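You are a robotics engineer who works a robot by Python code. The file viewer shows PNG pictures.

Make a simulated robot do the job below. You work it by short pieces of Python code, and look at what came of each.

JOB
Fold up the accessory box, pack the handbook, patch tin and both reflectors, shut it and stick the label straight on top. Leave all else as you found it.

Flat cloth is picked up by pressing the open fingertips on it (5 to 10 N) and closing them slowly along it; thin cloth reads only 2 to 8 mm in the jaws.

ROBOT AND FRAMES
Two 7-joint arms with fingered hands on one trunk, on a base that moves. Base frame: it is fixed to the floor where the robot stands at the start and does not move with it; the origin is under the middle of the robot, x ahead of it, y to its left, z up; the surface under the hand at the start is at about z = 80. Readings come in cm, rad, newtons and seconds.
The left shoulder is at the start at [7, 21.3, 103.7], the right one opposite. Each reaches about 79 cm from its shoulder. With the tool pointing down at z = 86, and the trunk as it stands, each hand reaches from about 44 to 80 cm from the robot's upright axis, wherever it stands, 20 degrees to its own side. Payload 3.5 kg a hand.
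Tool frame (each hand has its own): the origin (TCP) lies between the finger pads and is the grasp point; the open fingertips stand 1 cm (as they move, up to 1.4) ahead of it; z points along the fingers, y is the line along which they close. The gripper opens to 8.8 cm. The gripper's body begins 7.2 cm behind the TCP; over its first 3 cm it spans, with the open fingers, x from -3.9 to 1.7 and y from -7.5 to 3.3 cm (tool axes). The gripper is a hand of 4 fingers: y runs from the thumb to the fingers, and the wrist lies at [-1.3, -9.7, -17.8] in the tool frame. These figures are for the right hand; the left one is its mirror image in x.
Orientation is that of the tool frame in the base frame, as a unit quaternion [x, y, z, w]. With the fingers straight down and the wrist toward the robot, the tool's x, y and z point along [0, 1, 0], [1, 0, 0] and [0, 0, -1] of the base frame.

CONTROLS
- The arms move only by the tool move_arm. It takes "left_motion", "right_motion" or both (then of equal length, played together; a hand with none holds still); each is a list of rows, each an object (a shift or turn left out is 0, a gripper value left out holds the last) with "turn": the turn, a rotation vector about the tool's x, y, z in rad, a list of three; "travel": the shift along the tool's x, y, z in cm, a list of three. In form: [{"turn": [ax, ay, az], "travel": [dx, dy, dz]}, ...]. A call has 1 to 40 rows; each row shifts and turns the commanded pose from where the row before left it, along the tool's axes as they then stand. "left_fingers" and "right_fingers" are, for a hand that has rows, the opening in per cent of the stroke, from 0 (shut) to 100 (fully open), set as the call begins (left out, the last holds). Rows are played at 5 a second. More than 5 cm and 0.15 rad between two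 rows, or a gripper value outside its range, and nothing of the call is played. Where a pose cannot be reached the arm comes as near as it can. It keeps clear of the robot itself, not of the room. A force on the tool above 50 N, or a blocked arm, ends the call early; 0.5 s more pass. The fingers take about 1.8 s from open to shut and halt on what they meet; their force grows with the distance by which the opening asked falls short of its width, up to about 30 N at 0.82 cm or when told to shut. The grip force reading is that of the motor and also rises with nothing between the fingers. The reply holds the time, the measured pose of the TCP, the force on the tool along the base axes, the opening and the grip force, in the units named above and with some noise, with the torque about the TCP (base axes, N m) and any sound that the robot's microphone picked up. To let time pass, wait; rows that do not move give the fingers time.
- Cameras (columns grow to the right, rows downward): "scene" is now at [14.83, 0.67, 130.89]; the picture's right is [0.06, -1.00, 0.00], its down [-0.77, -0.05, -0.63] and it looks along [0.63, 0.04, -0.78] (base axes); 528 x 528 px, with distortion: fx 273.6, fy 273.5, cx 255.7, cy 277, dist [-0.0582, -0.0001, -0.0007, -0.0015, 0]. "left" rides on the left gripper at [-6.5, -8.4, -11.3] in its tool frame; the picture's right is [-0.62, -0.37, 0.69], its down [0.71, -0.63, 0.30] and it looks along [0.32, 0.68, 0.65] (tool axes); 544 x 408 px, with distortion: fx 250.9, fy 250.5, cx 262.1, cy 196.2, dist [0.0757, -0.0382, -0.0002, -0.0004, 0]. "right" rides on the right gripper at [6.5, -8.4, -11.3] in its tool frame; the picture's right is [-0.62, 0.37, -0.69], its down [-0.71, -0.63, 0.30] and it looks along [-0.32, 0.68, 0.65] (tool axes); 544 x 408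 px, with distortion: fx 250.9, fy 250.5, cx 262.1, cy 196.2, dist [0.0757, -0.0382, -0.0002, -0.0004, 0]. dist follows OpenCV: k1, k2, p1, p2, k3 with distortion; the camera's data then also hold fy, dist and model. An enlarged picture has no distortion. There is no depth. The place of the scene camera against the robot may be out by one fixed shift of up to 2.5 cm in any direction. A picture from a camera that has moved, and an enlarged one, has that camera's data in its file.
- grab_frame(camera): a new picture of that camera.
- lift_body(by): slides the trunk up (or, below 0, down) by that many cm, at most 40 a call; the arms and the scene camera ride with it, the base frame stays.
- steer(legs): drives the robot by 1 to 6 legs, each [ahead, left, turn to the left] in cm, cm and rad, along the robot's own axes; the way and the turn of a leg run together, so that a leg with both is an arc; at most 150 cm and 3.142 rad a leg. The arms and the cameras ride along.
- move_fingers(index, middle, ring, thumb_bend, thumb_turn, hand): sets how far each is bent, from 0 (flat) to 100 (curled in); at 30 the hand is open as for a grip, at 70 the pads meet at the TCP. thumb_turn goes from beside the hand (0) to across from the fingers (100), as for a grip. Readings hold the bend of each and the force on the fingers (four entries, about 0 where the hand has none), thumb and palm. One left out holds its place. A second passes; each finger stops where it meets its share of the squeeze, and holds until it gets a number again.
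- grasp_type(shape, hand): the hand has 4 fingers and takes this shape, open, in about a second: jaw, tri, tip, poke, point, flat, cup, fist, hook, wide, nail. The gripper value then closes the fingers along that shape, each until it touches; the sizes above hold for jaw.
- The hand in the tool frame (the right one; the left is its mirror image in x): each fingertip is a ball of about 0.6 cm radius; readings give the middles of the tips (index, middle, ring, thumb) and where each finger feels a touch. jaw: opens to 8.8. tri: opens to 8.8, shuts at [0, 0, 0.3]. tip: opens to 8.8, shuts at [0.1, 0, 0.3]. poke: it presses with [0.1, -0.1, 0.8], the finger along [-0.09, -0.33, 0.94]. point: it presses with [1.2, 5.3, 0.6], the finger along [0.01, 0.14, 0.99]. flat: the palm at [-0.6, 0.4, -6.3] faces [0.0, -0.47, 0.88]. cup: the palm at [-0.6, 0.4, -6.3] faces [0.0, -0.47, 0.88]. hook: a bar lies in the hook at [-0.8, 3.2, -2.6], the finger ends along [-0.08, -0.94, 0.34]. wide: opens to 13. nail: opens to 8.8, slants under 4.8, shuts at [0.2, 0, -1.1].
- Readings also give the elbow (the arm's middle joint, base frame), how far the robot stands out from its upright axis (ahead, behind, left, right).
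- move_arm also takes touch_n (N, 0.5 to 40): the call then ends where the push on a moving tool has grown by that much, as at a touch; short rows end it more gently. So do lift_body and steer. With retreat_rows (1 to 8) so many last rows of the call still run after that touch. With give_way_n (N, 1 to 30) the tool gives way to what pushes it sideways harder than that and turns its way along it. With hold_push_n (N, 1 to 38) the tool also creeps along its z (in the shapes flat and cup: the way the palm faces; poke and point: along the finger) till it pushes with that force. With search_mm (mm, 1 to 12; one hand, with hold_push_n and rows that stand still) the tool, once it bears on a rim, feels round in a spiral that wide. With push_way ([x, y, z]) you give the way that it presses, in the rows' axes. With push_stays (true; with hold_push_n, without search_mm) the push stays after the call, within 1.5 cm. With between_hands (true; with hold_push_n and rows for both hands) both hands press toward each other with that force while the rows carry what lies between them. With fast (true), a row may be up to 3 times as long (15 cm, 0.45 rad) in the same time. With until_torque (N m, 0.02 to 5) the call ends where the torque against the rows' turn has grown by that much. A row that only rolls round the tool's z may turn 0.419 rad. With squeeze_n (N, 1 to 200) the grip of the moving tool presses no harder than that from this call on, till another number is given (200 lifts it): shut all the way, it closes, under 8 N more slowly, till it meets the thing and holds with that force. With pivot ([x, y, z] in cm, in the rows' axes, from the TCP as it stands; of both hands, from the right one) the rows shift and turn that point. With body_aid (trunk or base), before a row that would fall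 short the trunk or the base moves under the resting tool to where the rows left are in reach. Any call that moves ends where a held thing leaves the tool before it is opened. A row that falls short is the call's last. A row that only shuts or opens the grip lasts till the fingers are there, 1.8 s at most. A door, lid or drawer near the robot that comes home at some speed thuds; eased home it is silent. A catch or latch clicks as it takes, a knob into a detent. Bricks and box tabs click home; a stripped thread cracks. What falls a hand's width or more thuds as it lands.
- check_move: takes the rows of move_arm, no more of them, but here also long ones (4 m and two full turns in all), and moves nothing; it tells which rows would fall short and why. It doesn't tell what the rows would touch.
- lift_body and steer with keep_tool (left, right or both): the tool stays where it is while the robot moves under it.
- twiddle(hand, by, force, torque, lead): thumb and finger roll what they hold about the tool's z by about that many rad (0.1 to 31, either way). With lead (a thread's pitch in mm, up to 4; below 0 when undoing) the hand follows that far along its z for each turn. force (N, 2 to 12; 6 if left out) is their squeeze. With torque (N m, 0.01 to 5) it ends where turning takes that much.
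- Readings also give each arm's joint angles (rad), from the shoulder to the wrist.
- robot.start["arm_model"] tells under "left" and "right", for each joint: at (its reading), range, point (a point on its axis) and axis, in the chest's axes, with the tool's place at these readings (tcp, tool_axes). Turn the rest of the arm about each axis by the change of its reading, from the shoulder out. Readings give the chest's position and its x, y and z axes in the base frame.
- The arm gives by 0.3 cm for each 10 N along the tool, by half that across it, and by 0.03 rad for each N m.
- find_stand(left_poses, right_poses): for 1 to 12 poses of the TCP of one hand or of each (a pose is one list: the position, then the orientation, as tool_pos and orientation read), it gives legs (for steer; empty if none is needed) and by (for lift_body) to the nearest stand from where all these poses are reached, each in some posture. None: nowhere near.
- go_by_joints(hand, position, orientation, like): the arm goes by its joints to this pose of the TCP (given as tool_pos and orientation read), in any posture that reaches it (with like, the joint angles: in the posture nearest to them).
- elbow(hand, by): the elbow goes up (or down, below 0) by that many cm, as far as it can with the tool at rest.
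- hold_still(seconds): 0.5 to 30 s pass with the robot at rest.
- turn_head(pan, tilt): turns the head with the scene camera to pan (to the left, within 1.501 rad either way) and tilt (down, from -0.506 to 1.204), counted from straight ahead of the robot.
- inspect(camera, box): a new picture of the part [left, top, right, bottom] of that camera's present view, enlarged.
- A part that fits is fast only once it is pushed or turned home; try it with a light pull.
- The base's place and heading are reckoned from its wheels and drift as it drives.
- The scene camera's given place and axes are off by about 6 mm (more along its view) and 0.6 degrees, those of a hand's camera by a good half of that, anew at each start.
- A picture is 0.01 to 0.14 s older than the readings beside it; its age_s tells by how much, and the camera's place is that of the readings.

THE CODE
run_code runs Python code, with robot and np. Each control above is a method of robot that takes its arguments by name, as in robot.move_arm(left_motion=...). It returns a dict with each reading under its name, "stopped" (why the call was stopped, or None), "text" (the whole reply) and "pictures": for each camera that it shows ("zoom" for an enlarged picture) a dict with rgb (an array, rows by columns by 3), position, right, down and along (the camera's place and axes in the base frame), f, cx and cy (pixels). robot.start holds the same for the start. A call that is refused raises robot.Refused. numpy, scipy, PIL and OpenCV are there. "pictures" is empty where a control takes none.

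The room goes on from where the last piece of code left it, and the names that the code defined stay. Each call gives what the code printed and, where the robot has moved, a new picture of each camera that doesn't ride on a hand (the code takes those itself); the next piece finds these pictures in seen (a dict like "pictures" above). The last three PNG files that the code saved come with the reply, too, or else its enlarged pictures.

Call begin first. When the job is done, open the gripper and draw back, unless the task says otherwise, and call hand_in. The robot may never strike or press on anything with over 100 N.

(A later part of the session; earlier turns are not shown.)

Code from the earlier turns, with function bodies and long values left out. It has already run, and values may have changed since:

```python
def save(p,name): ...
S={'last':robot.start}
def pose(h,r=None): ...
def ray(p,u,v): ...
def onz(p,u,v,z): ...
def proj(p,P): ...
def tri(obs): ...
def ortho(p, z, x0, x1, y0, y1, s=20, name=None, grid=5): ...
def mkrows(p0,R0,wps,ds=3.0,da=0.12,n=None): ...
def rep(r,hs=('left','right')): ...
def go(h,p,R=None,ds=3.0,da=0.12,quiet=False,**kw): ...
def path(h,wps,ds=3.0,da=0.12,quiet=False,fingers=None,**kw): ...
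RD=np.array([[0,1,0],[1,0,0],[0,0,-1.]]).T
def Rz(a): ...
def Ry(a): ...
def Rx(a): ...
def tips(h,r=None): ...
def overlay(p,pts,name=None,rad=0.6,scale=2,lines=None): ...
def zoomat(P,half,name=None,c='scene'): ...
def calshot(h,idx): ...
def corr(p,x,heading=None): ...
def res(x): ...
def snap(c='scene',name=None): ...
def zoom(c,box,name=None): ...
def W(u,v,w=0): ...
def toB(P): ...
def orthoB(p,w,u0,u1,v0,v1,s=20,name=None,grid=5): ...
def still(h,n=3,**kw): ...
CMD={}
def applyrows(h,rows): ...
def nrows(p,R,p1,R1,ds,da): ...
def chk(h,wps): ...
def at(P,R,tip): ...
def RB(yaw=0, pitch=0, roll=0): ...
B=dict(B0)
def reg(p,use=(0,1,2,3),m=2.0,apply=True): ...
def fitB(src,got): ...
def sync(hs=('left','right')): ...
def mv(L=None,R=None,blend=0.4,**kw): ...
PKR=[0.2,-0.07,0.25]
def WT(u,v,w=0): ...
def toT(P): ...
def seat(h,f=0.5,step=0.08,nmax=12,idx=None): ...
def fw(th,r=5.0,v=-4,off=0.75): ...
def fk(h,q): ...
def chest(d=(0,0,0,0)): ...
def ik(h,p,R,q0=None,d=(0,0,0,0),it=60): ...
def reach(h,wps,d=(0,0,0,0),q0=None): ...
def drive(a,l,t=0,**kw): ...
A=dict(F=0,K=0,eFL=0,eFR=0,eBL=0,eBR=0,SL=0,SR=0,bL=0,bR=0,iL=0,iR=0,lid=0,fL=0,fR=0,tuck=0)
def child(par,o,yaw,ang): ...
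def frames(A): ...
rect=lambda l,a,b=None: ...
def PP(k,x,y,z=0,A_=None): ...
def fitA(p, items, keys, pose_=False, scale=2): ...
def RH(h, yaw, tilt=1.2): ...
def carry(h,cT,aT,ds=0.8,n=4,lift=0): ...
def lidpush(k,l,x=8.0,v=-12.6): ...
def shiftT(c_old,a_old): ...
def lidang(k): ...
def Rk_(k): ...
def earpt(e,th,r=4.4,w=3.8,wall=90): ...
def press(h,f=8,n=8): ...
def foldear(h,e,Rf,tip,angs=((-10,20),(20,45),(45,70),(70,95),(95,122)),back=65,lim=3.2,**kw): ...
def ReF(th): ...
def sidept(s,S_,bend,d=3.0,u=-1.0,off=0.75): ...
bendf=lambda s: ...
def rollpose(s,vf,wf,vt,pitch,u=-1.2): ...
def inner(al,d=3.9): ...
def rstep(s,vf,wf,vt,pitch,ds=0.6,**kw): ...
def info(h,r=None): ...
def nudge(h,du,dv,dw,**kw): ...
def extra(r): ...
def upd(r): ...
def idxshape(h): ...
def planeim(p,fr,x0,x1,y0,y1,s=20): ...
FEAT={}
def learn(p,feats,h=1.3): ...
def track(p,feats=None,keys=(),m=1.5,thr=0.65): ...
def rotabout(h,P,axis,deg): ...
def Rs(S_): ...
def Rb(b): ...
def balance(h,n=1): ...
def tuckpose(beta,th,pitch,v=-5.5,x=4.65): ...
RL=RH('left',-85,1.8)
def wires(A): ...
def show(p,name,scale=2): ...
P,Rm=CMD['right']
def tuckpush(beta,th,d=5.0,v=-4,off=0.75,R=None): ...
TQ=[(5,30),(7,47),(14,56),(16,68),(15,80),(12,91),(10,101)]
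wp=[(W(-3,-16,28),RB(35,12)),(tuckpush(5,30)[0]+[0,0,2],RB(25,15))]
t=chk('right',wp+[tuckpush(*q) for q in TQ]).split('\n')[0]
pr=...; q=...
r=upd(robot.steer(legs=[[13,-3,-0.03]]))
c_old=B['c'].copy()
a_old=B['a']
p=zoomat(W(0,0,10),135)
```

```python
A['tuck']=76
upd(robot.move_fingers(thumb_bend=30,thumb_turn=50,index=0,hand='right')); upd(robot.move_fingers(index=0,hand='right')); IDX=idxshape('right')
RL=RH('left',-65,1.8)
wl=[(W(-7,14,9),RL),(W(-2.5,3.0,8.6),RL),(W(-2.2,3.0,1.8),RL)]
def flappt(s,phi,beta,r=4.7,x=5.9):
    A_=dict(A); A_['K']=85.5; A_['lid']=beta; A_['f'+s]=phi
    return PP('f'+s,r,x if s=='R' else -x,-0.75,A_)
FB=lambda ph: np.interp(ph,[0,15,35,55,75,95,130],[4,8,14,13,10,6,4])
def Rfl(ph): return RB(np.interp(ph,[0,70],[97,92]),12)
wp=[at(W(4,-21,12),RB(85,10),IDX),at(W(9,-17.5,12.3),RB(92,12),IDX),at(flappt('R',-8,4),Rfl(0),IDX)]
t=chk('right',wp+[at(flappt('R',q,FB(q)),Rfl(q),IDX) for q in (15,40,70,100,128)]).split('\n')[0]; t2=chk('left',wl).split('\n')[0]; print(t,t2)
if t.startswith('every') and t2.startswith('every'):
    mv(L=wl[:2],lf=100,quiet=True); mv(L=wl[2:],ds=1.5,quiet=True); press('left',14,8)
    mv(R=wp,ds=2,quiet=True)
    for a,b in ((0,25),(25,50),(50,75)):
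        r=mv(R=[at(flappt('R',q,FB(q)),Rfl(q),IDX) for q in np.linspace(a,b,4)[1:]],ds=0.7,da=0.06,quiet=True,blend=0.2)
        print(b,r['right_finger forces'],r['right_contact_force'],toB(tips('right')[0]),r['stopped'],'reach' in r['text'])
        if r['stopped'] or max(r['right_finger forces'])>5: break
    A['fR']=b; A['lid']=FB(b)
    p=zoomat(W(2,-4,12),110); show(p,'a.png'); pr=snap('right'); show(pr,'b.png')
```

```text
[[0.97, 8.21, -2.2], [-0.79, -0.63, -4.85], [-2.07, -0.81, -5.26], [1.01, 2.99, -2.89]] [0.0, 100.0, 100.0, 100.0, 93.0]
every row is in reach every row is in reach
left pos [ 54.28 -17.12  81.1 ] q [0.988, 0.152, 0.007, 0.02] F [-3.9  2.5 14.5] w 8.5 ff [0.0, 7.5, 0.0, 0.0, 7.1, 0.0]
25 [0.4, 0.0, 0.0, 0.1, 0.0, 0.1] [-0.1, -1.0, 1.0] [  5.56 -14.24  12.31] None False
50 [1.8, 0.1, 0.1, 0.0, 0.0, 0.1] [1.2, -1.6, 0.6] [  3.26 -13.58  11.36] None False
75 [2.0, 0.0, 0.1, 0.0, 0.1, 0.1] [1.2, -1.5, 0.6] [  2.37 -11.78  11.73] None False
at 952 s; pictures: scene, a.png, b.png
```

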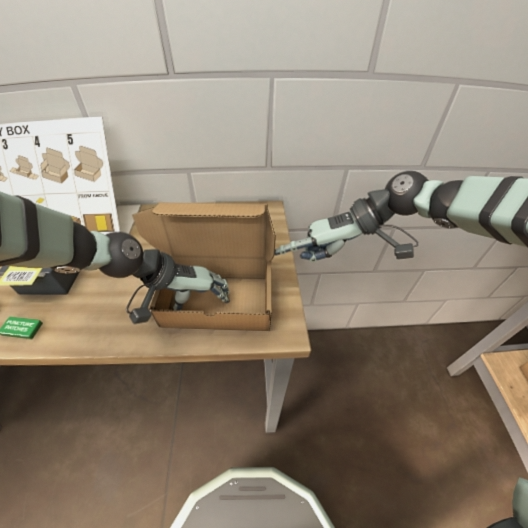

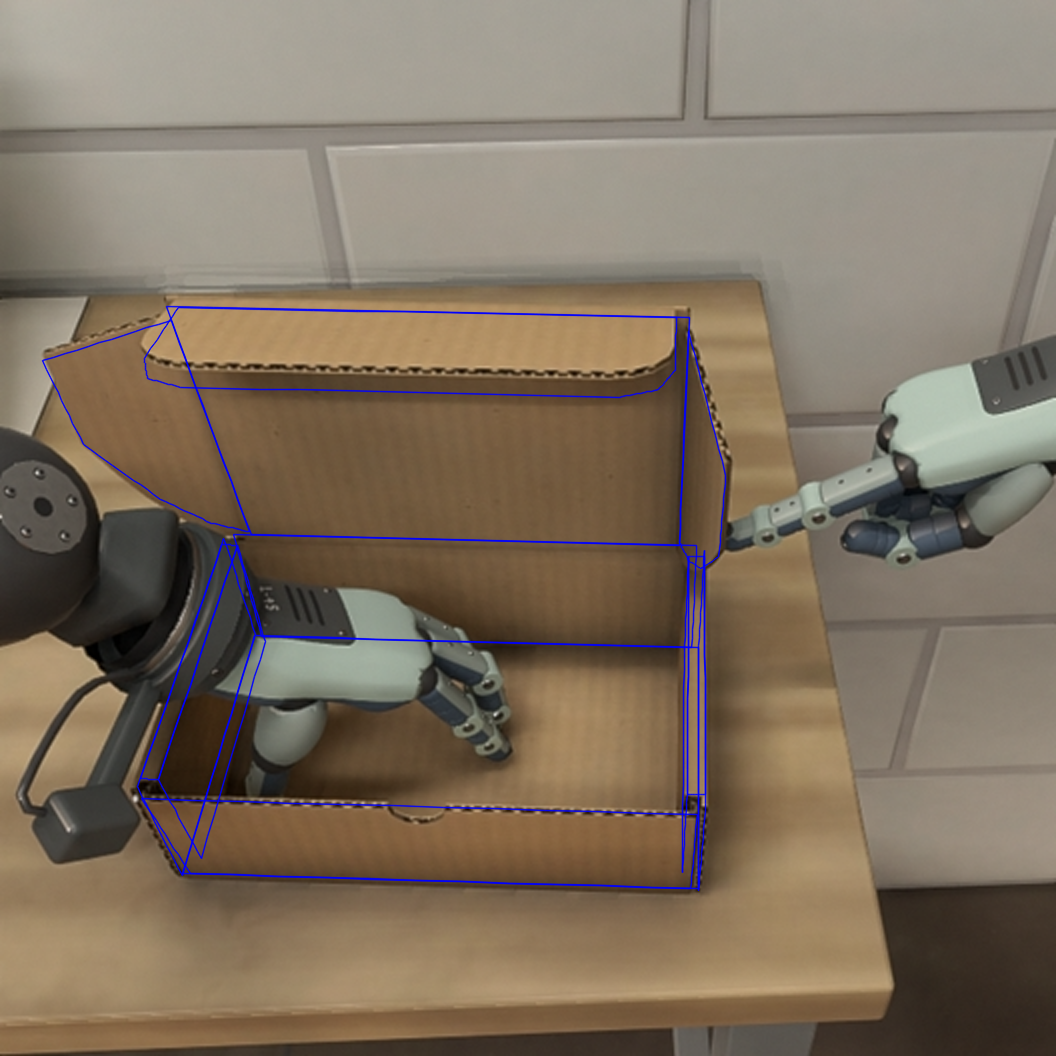

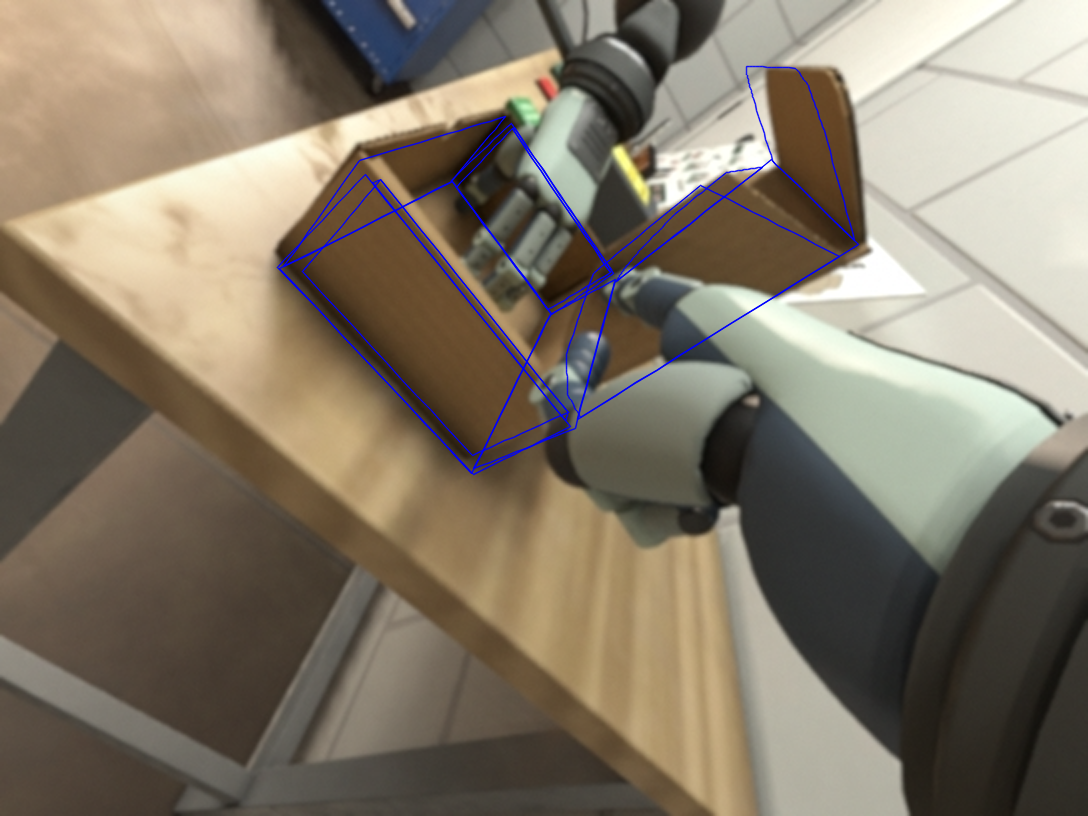

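```python
FB=lambda ph: np.interp(ph,[0,15,35,55,75,95,130],[4,8,13,12,8,5,0])
for a,b in ((75,100),(100,126)):
    r=mv(R=[at(flappt('R',q,FB(q)),Rfl(q),IDX) for q in np.linspace(a,b,4)[1:]],ds=0.7,da=0.06,quiet=True,blend=0.2)
    print(b,r['right_finger forces'],r['right_contact_force'],toB(tips('right')[0]),r['stopped'],'reach' in r['text'])
    if r['stopped'] or max(r['right_finger forces'])>5: break
A['fR']=b; A['lid']=FB(b)
p=zoomat(W(2,-4,12),90); show(p,'a.png')
mv(R=[at(flappt('R',q,2),Rfl(q),IDX) for q in (115,100,85,70)],ds=0.7,quiet=True)
A['fR']=90; A['lid']=2
p=zoomat(W(2,-4,12),90); show(p,'b.png')
```

```text
100 [1.9, 0.0, 0.0, 0.0, 0.0, 0.1] [-1.3, -1.6, 0.4] [ 2.44 -9.86 12.08] None False
126 [1.8, 0.0, 0.0, 0.0, 0.0, 0.0] [-1.7, -0.6, 0.2] [ 3.49 -7.63 12.52] None False
at 960 s; pictures: scene, a.png, b.png
```

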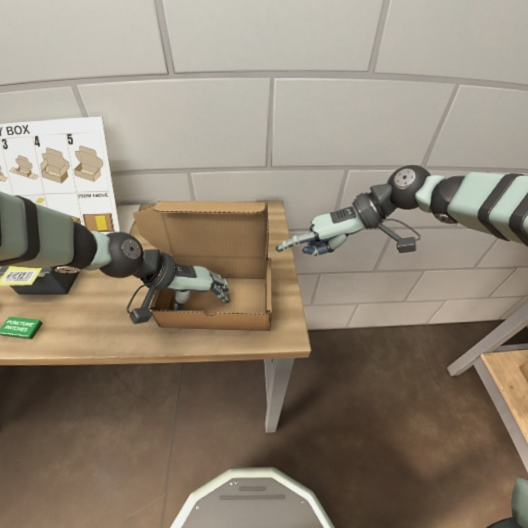

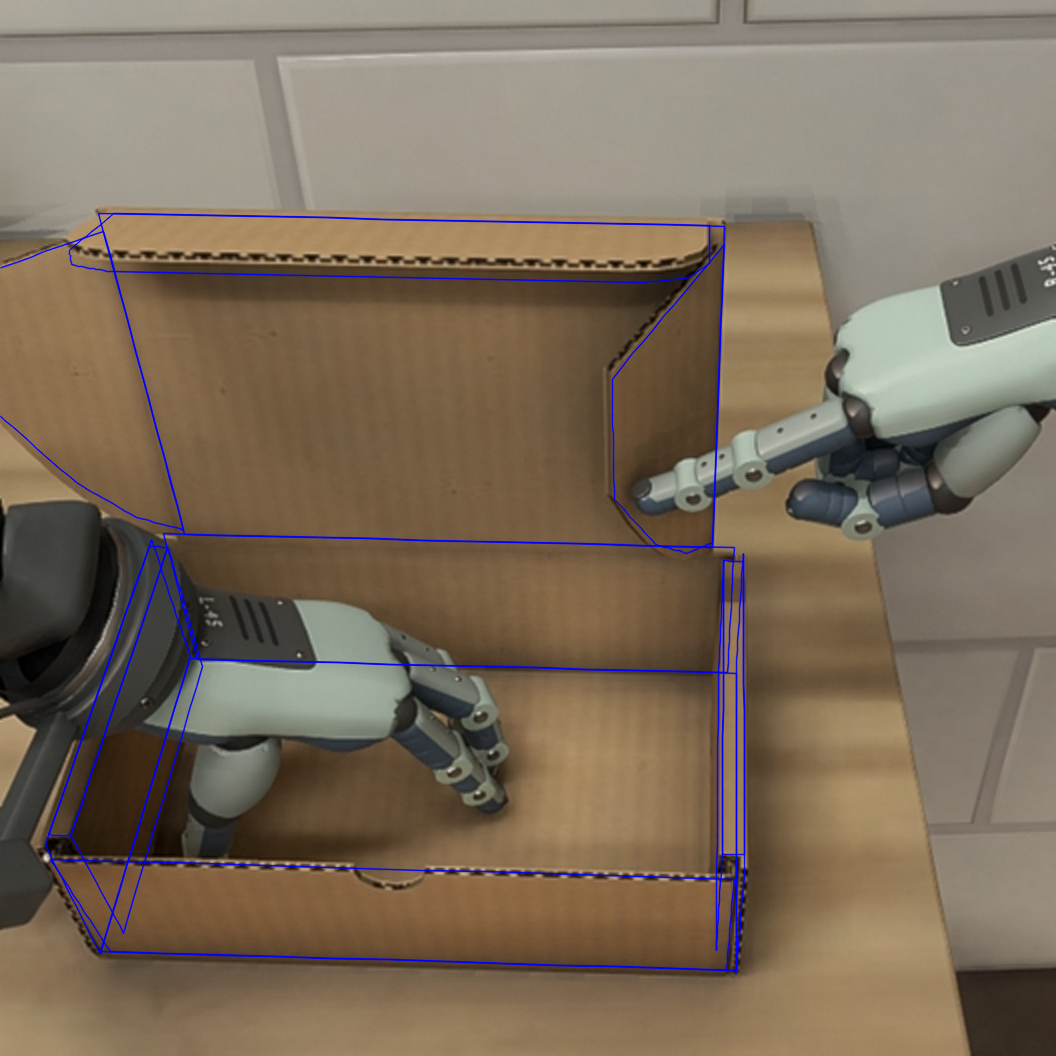

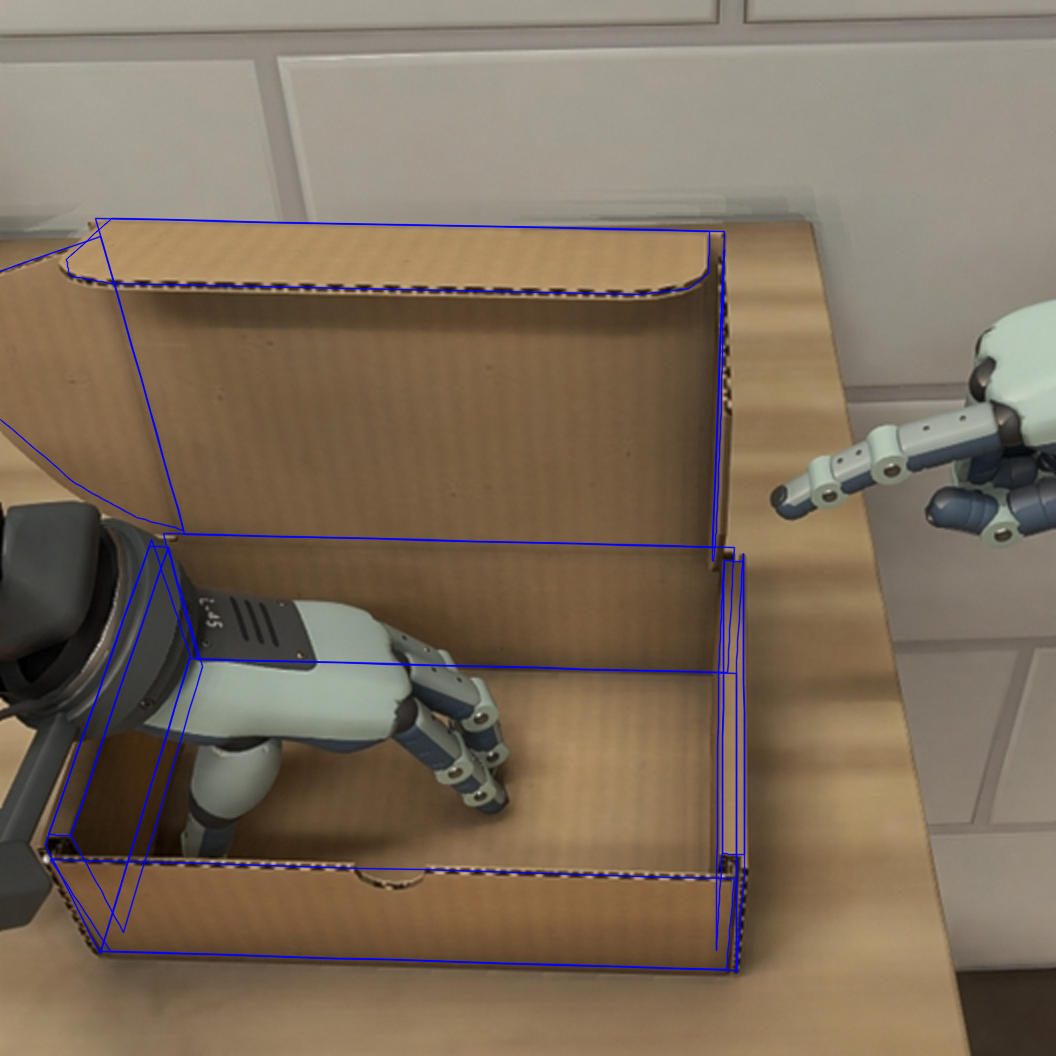

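```python
A['fR']=88
mv(R=[at(W(-2,-20,13),RB(80,5),IDX)],quiet=True)
mv(L=[(CMD['left'][0]+[0,0,2],None),(W(-2.5,3.0,8.8),RL),(W(-7,15,9.5),RL),(W(-4,27,13),RB(-80,5))],quiet=True)
upd(robot.grasp_type(shape='jaw',hand='right')); still('right',8,fingers=100)
IDXL=idxshape('left')
RR=RH('right',60,1.8)
wr=[(W(-7,-14,9),RR),(W(-2.5,-2.5,8.6),RR),(W(-2.0,-2.5,1.8),RR)]
FB=lambda ph: np.interp(ph,[0,15,35,55,75,95,130],[3,8,14,13,9,5,0])
for y0 in (97,92,86):
    def Rfl(ph): return RB(-np.interp(ph,[0,70],[y0,92]),12)
    wp=[at(W(4,21,12),RB(-82,10),IDXL),at(W(9,17.5,12.3),RB(-y0+5,12),IDXL),at(flappt('L',-14,3),Rfl(0),IDXL)]
    t=chk('left',wp+[at(flappt('L',q,FB(q)),Rfl(q),IDXL) for q in (15,40,70,100,128)]).split('\n')[0]; print(y0,t)
    if t.startswith('every'): break
t2=chk('right',wr).split('\n')[0]; print(t2)
if t.startswith('every') and t2.startswith('every'):
    mv(R=wr[:2],quiet=True); mv(R=wr[2:],ds=1.5,quiet=True); press('right',14,8)
    mv(L=wp,ds=2,quiet=True)
    for a,b in ((-10,25),(25,50),(50,75),(75,100)):
        r=mv(L=[at(flappt('L',q,FB(q),r=4.5),Rfl(q),IDXL) for q in np.linspace(a,b,4)[1:]],ds=0.7,da=0.06,quiet=True,blend=0.2)
        print(b,r['left_finger forces'],r['left_contact_force'],toB(tips('left')[0]),r['stopped'],'reach' in r['text'])
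        if r['stopped'] or max(r['left_finger forces'])>5: break
    A['fL']=b; A['lid']=FB(b)
    p=zoomat(W(2,4,12),110); show(p,'a.png')
```

```text
[[-1.07, 8.11, -2.01], [0.81, -0.87, -4.59], [1.85, -1.65, -4.47], [-0.99, 2.75, -2.2]] [0.0, 98.0, 94.0, 100.0, 93.0]
97 left hand would fall short: row 2, 3 (row 2: the arm is stretched; short by 2.5 cm and 0.052 rad; another posture of the arm reaches the last pose; with body_aid the robot looks for a place from which the rows are in reach)
92 left hand would fall short: row 2, 3 (row 2: the arm is stretched; short by 0.7 cm and 0.017 rad; another posture of the arm reaches the last pose; with body_aid the robot looks for a place from which the rows are in reach)
86 every row is in reach
every row is in reach
right pos [ 53.79 -22.3   81.14] q [0.32, 0.947, 0.017, 0.01] F [-4.2 -3.6 15.4] w 8.79 ff [0.1, 10.3, 0.0, 0.0, 4.6, 0.1]
25 [2.2, 0.1, 0.1, 0.0, 0.1, 0.0] [1.2, 0.4, -1.0] [ 5.28 14.22 12.24] None False
50 [3.4, 0.0, 0.0, 0.2, 0.1, 0.0] [3.9, 1.3, -0.6] [ 3.72 13.41 11.8 ] None False
75 [2.6, 0.0, 0.0, 0.1, 0.0, 0.0] [1.1, 2.9, 0.1] [ 2.74 11.84 11.86] None False
100 [2.8, 0.0, 0.0, 0.0, 0.1, 0.0] [0.3, 3.6, 0.1] [ 2.87 10.07 12.15] None False
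at 994 s; pictures: scene, a.png
```

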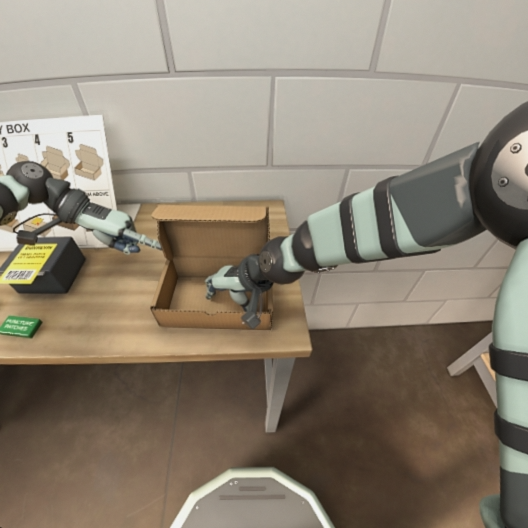

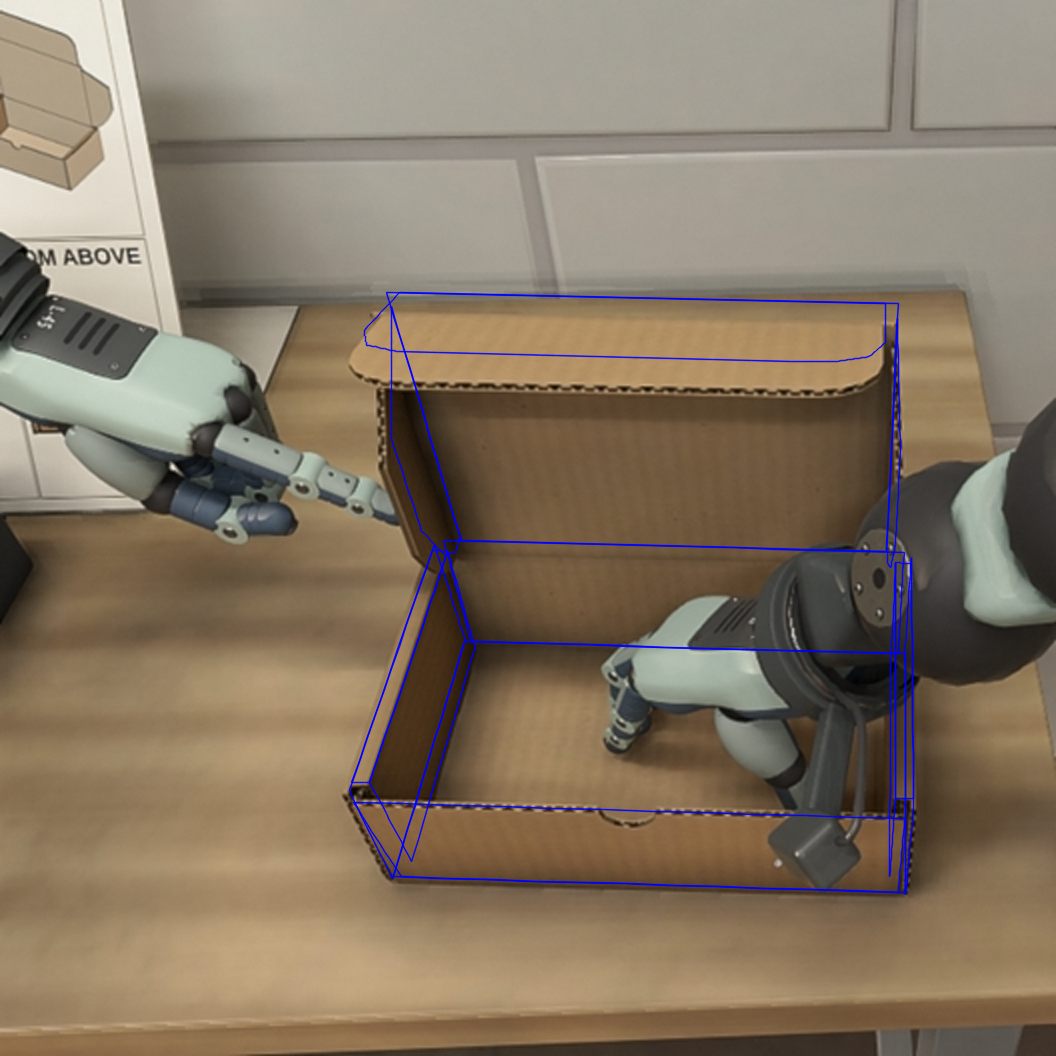

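```python
FB=lambda ph: np.interp(ph,[95,130],[8,2])
r=mv(L=[at(flappt('L',q,FB(q),r=4.6),Rfl(q),IDXL) for q in np.linspace(100,128,5)[1:]],ds=0.7,da=0.06,quiet=True,blend=0.2)
print(r['left_finger forces'],r['left_contact_force'],toB(tips('left')[0]),r['stopped'],'reach' in r['text'])
A['fL']=128; A['lid']=3
p=zoomat(W(2,4,12),90); show(p,'a.png')
mv(L=[at(flappt('L',q,5),Rfl(q),IDXL) for q in (115,100,85,65)]+[at(W(-4,20,14),RB(-75,5),IDXL)],ds=0.9,quiet=True)
mv(R=[(CMD['right'][0]+[0,0,2],None),(W(-2.8,-2.5,8.8),RR),(W(-8,-14,9.5),RR),(W(-12,-25,15),RB(50))],quiet=True)
A['fL']=89; A['lid']=7
p=zoomat(W(2,0,10),100); show(p,'b.png'); save(p,'c.png')
```

```text
[2.5, 0.0, 0.0, 0.1, 0.0, 0.0] [-1.0, 2.4, -0.2] [ 2.98  7.68 12.58] None False
at 1007 s; pictures: scene, a.png, b.png, c.png
```

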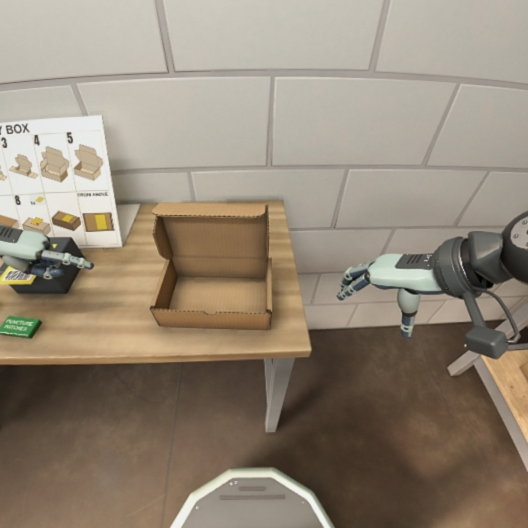

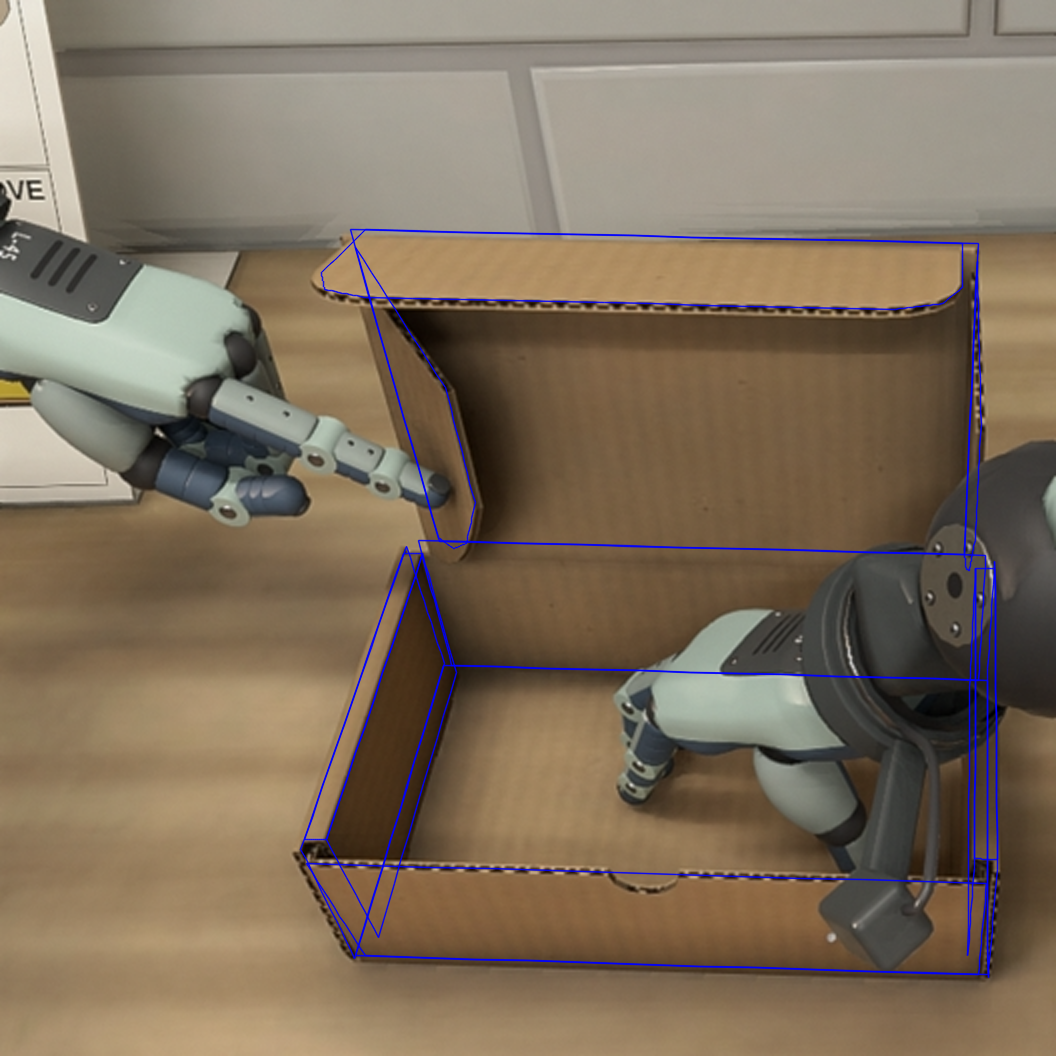

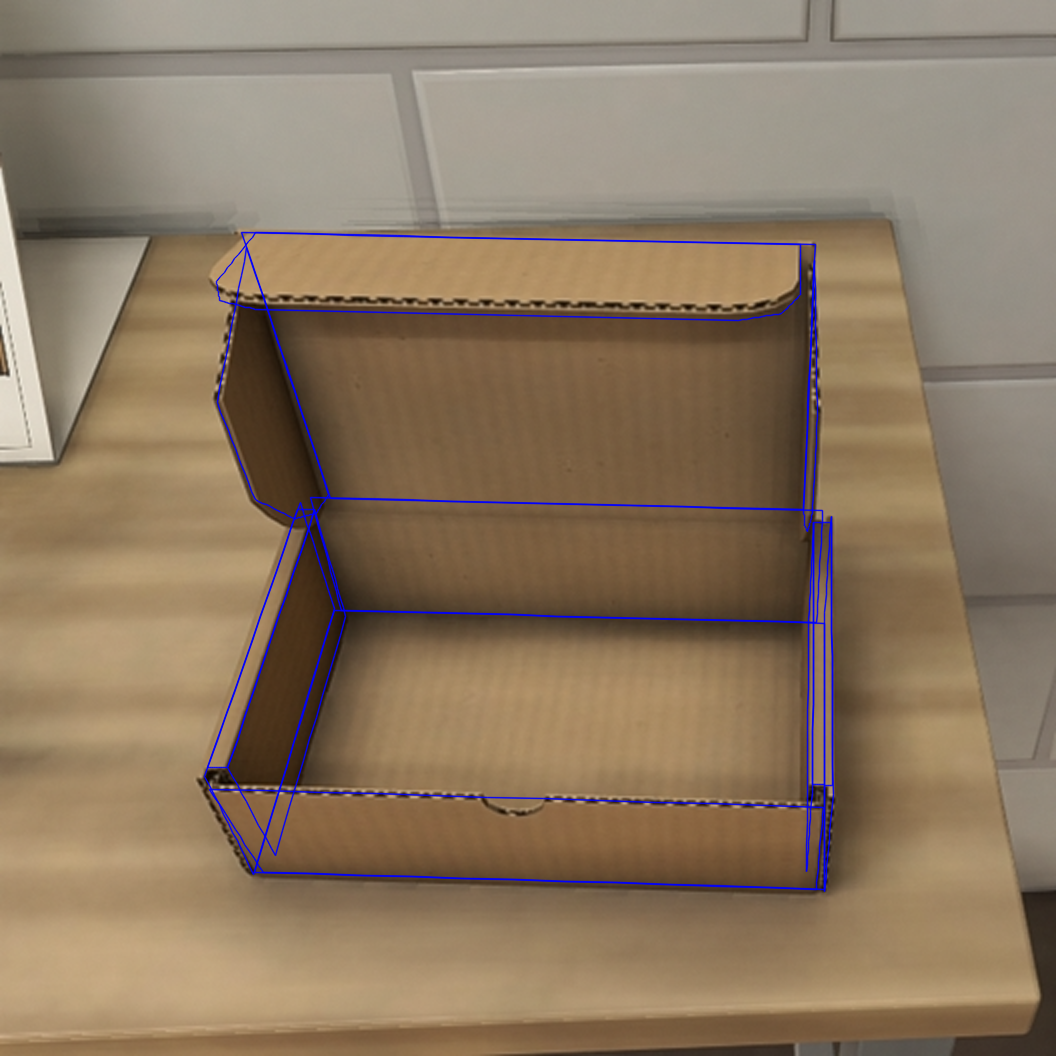

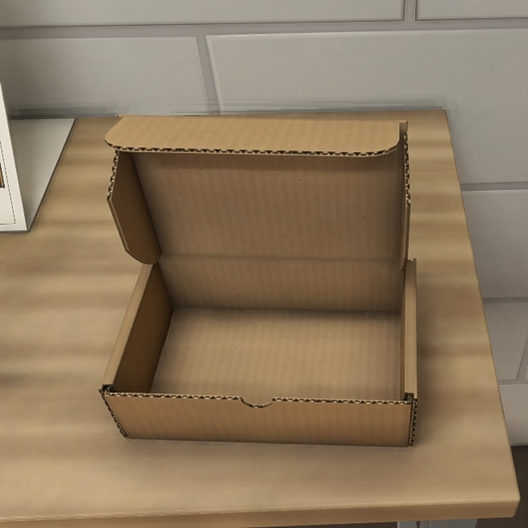

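```python
A['K']=90; A['lid']=2
FEAT.clear(); learn(p,[('F',5.9,0),('F',0.3,10.4),('F',0.3,-10.4),('F',6.3,10.4),('F',6.3,-10.4)],h=1.2)
mv(L=[(W(-12,32,22),RB(-25))],R=[(W(-14,-22,20),RB(35))],quiet=True)
upd(robot.grasp_type(shape='jaw',hand='left'))
r=upd(robot.steer(legs=[[-8,0,0.033],[0,32,0]])); print(r['robot x, y, heading'],r['stopped']); sync(); rep(S['last'])
upd(robot.turn_head(pan=0.2,tilt=0.85))
pI=zoomat([62,31,81],75,'b.png'); ortho(pI,80.9,46,84,10,52,s=26,name='a.png',grid=2)
```

```text
[-0.42, 9.5, -0.054] None
left pos [ 41.19  46.68 101.94] q [0.868, 0.497, 0.003, 0.002] F [ 0.6  0.7 -1.1] w 8.18 ff [0.1, 0.0, 0.0, 0.1, 0.1, 0.1]
right pos [33.98 -7.11 99.82] q [0.502, 0.865, 0.001, 0.003] F [0.3 0.1 0.4] w 8.78 ff [0.1, 0.0, 0.1, 0.0, 0.0, 0.0]
at 1016 s; pictures: scene, b.png, a.png
```

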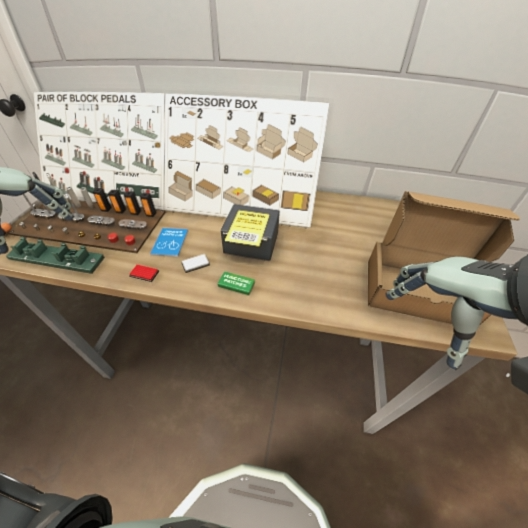

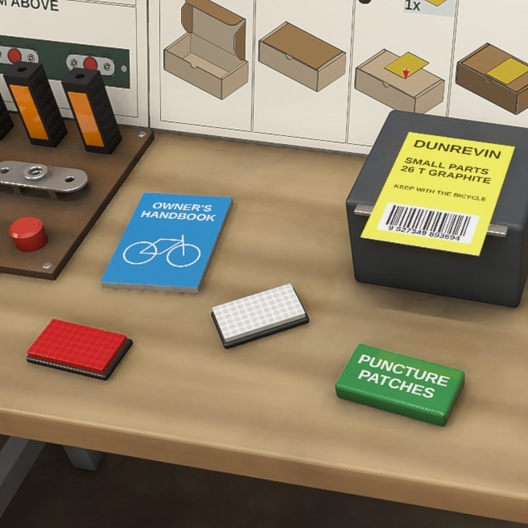

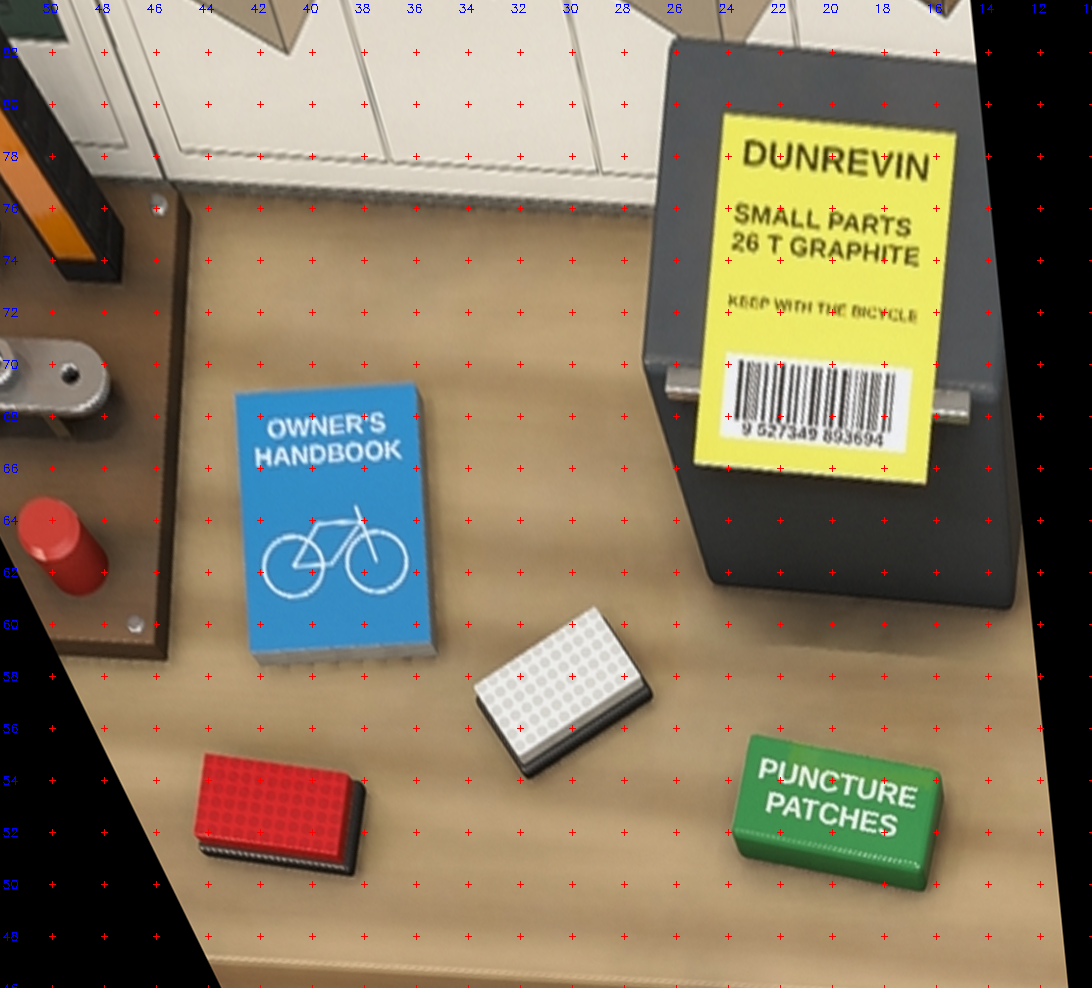

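```python
def RW(yaw,pitch=0): return Rz(yaw)@Ry(-pitch)@RD
def rectfit(p,px,z,scale=1):
    P=np.array([onz(p,u/scale,v/scale,z) for u,v in px]); c=P.mean(0)
    e1=(P[1]-P[0]+P[2]-P[3])/2; e2=(P[0]-P[3]+P[1]-P[2])/2
    a=(np.degrees(np.arctan2(e1[1],e1[0]))+90+np.degrees(np.arctan2(e2[1],e2[0])))/2
    print(c,'w %.2f l %.2f ang %.1f'%(np.linalg.norm(e1),np.linalg.norm(e2),a)); return c,a
r=upd(robot.steer(legs=[[5,10,0]])); print(r['robot x, y, heading'],r['stopped']); sync()
pI=zoomat([62,36,81],70); ortho(pI,80.55,54,74,30,50,s=45,name='a.png',grid=2)
upd(robot.grasp_type(shape='tri',hand='left')); r=still('left',8,fingers=95); print(r['left_fingertips'],r['left_width'])
RHb=RW(3.3-90)
wl=[([55,40,97],RW(-55)),([64.4,39.4,90],RHb),([64.4,39.4,80.9],RHb)]
t=chk('left',wl).split('\n')[0]; print(t)
```

```text
[5.22, 19.51, -0.048] None
[[-0.71, 4.64, 0.46], [0.74, 4.72, 0.38], [2.08, -0.58, -4.74], [0.02, -4.74, 0.24]] 8.4
every row is in reach
at 1024 s; pictures: scene, a.png
```

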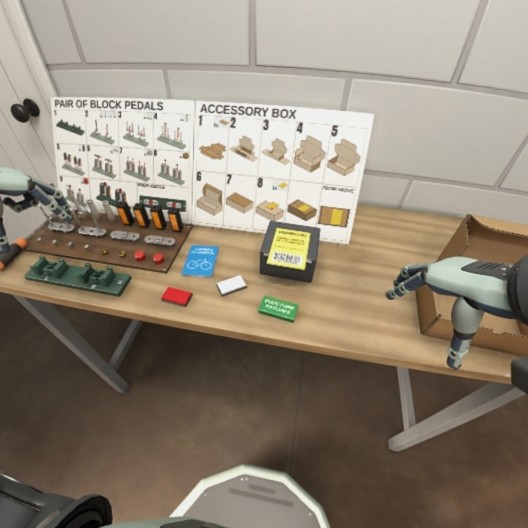

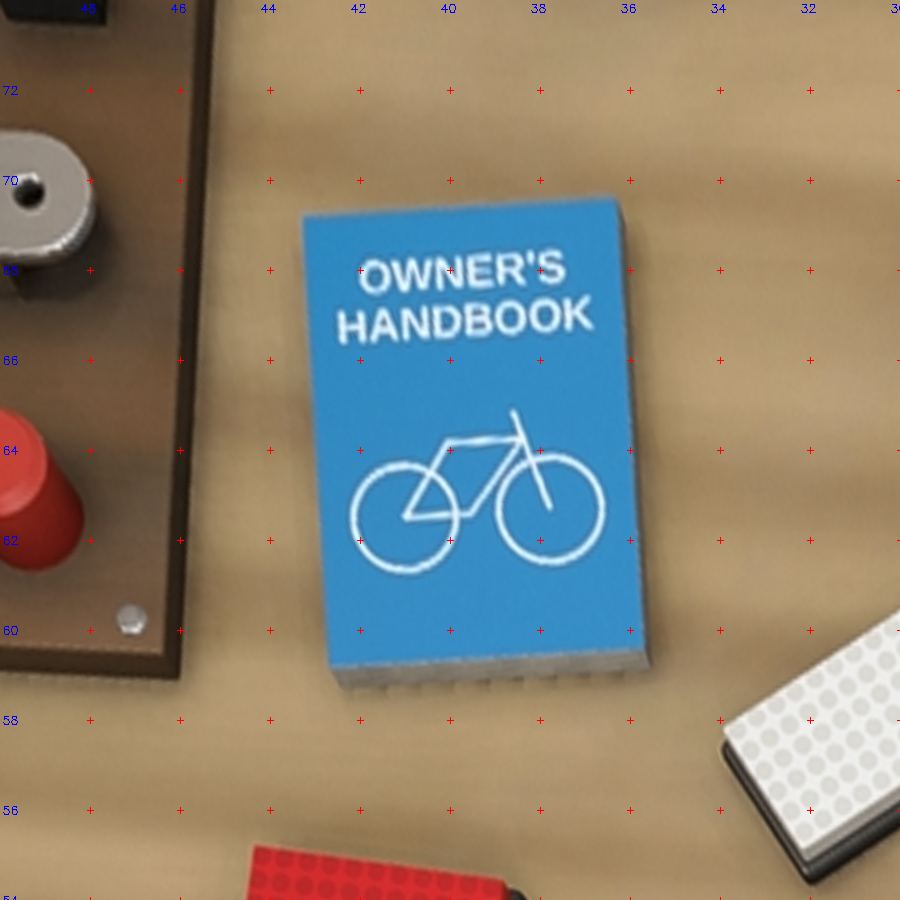

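```python
print(pose('left'),pose('right'))
p=snap('scene','a.png')
```

```text
(array([ 46.41,  56.61, 101.86]), array([[ 0.5 ,  0.87,  0.  ],
       [ 0.87, -0.5 ,  0.  ],
       [ 0.  ,  0.  , -1.  ]])) (array([39.56,  2.81, 99.77]), array([[-0.5 ,  0.87,  0.01],
       [ 0.87,  0.5 , -0.  ],
       [-0.01,  0.  , -1.  ]]))
at 1024 s; pictures: a.png
```

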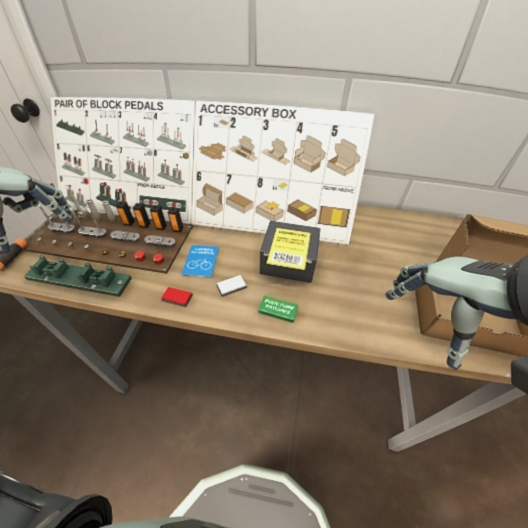

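```python
z1=zoom('scene',[190,95,380,250],'a.png')
z2=zoom('scene',[150,225,310,335],'b.png')
ortho(z2,80.55,48,72,12,48,s=30,name='c.png',grid=2)
```

```text
at 1024 s; pictures: a.png, b.png, c.png
```

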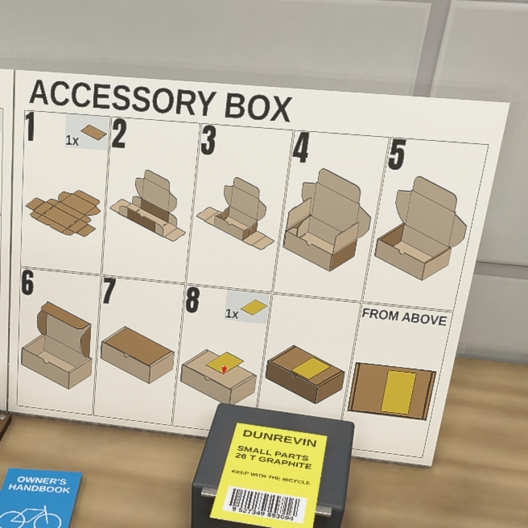

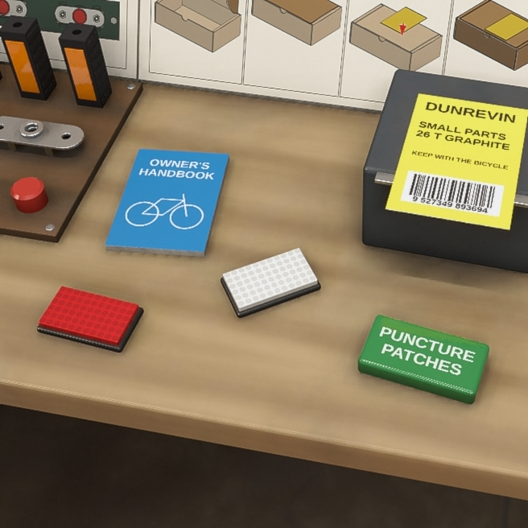

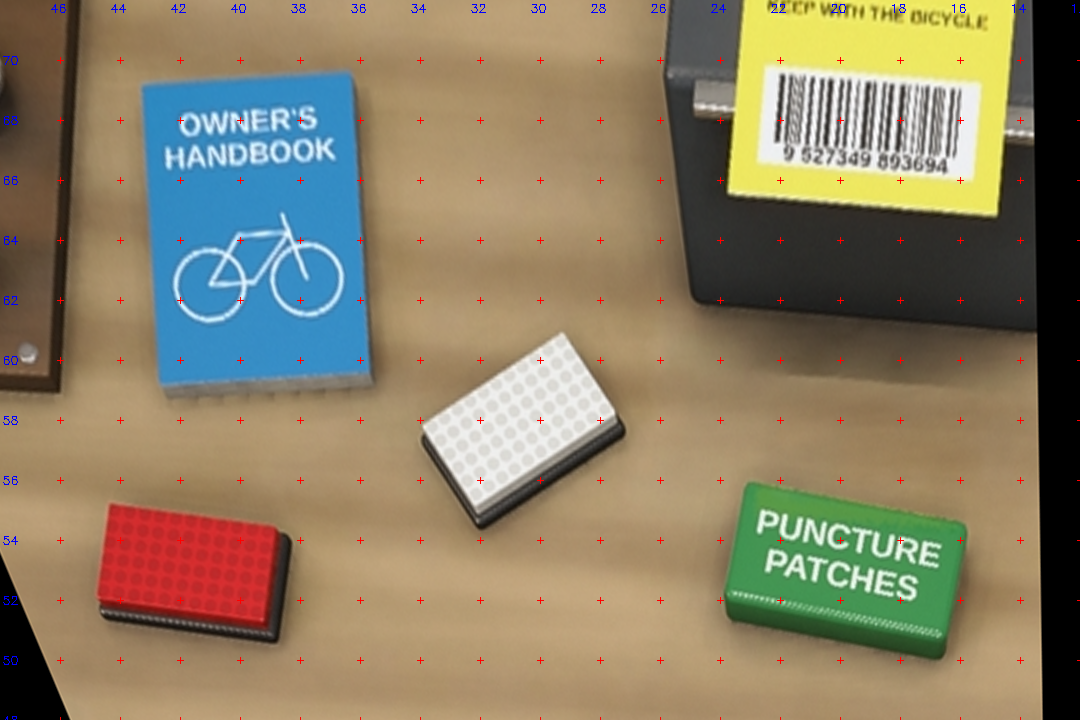

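```python
RHb=RW(3.3-90)
r=mv(L=[([55,40,97],RW(-55)),([64.4,39.45,90],RHb),([64.4,39.45,84],RHb)])
print(tips('left'))
p=snap('left','a.png')
z2=zoomat([64.4,39.5,82],60,'b.png')
```

```text
left pos [64.5  39.25 84.14] q [1.0, 0.029, -0.001, 0.001] F [-0.3  0.   0.5] w 8.39 ff [0.0, 0.0, 0.0, 0.0, 0.0, 0.1]
   err left [ 0.1  -0.2   0.14] B [ 0.55 60.05  4.09]
[[64.06 34.58 83.69]
 [65.51 34.58 83.77]
 [66.55 39.96 88.87]
 [64.24 43.98 83.89]]
at 1027 s; pictures: scene, a.png, b.png
```

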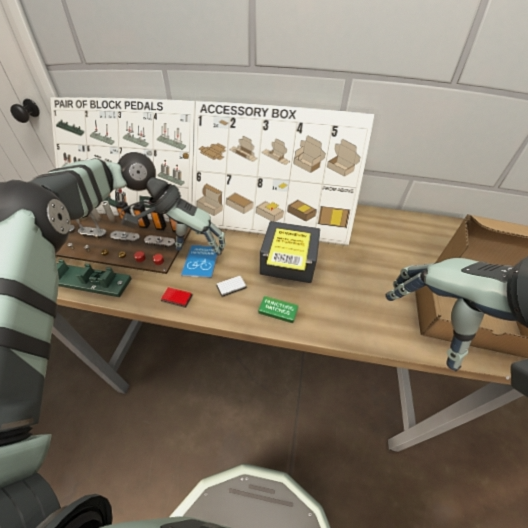

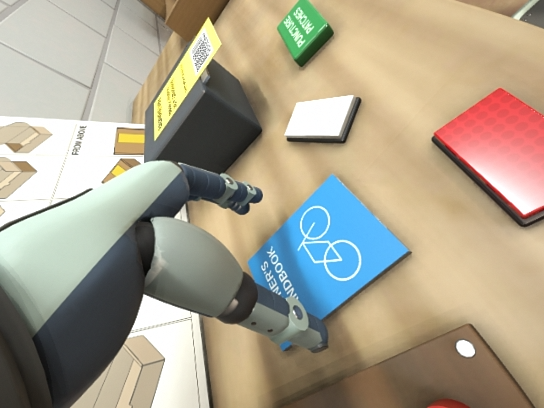

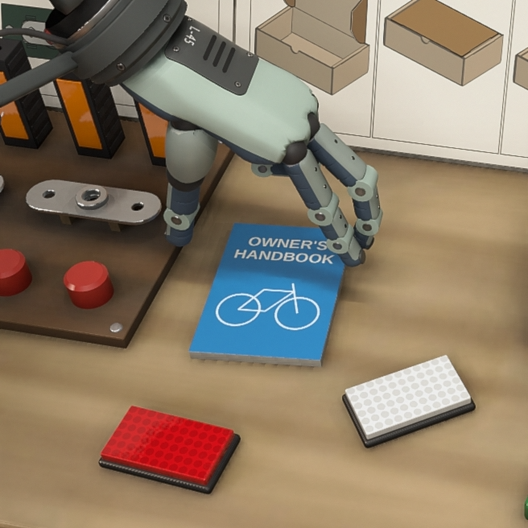

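```python
for uv in [(333,176),(410,252),(282,350)]: print(onz(p,*uv,80.55))
RHb2=RHb@Rx(1.1)
t=np.array([[-0.71,4.64,0.46],[0.74,4.72,0.38],[0.02,-4.74,0.24]])
print((RHb2@t.T).T,(RHb@Rx(-1.1)@t.T).T)
```

```text
[59.77 36.01 80.55]
[59.32 42.94 80.55]
[69.41 43.35 80.55]
[[-0.44 -4.66 -0.55]
 [ 1.01 -4.66 -0.47]
 [-0.25  4.74 -0.15]] [[-0.44 -4.68 -0.37]
 [ 1.01 -4.68 -0.29]
 [-0.25  4.73 -0.33]]
at 1027 s; pictures: none, as the robot has not moved
```

```python
RHb2=RHb@Rx(-1.1)
r=mv(L=[([64.45,39.55,82.0],RHb2)])
r=mv(L=[([64.45,39.55,80.6],RHb2)],ds=0.3,touch_n=2)
print(tips('left'))
p=snap('left','a.png')
z2=zoomat([64.4,39.5,82],45,'b.png')
```

```text
left pos [64.49 39.5  81.92] q [1.0, 0.03, 0.0, 0.01] F [-0.8 -0.5 -0.3] w 8.39 ff [0.0, 0.0, 0.0, 0.0, 0.0, 0.1]
   err left [ 0.04 -0.05 -0.08] B [ 0.5  60.3   1.87]
left pos [64.43 39.62 80.88] q [1.0, 0.03, 0.0, 0.01] F [0.5 0.  0.1] w 8.41 ff [0.0, 0.1, 0.1, 0.1, 0.1, 0.1]
STOPPED stopped in row 5 (left hand): the force on the tool changed by as much as was asked; the commanded pose now lies on the row's line, as far along as the tool got
   err left [0. 0. 0.] B [ 0.43 60.41  0.83]
[[64.   34.94 80.51]
 [65.45 34.95 80.59]
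 [66.47 40.42 85.61]
 [64.17 44.35 80.55]]
at 1030 s; pictures: scene, a.png, b.png
```

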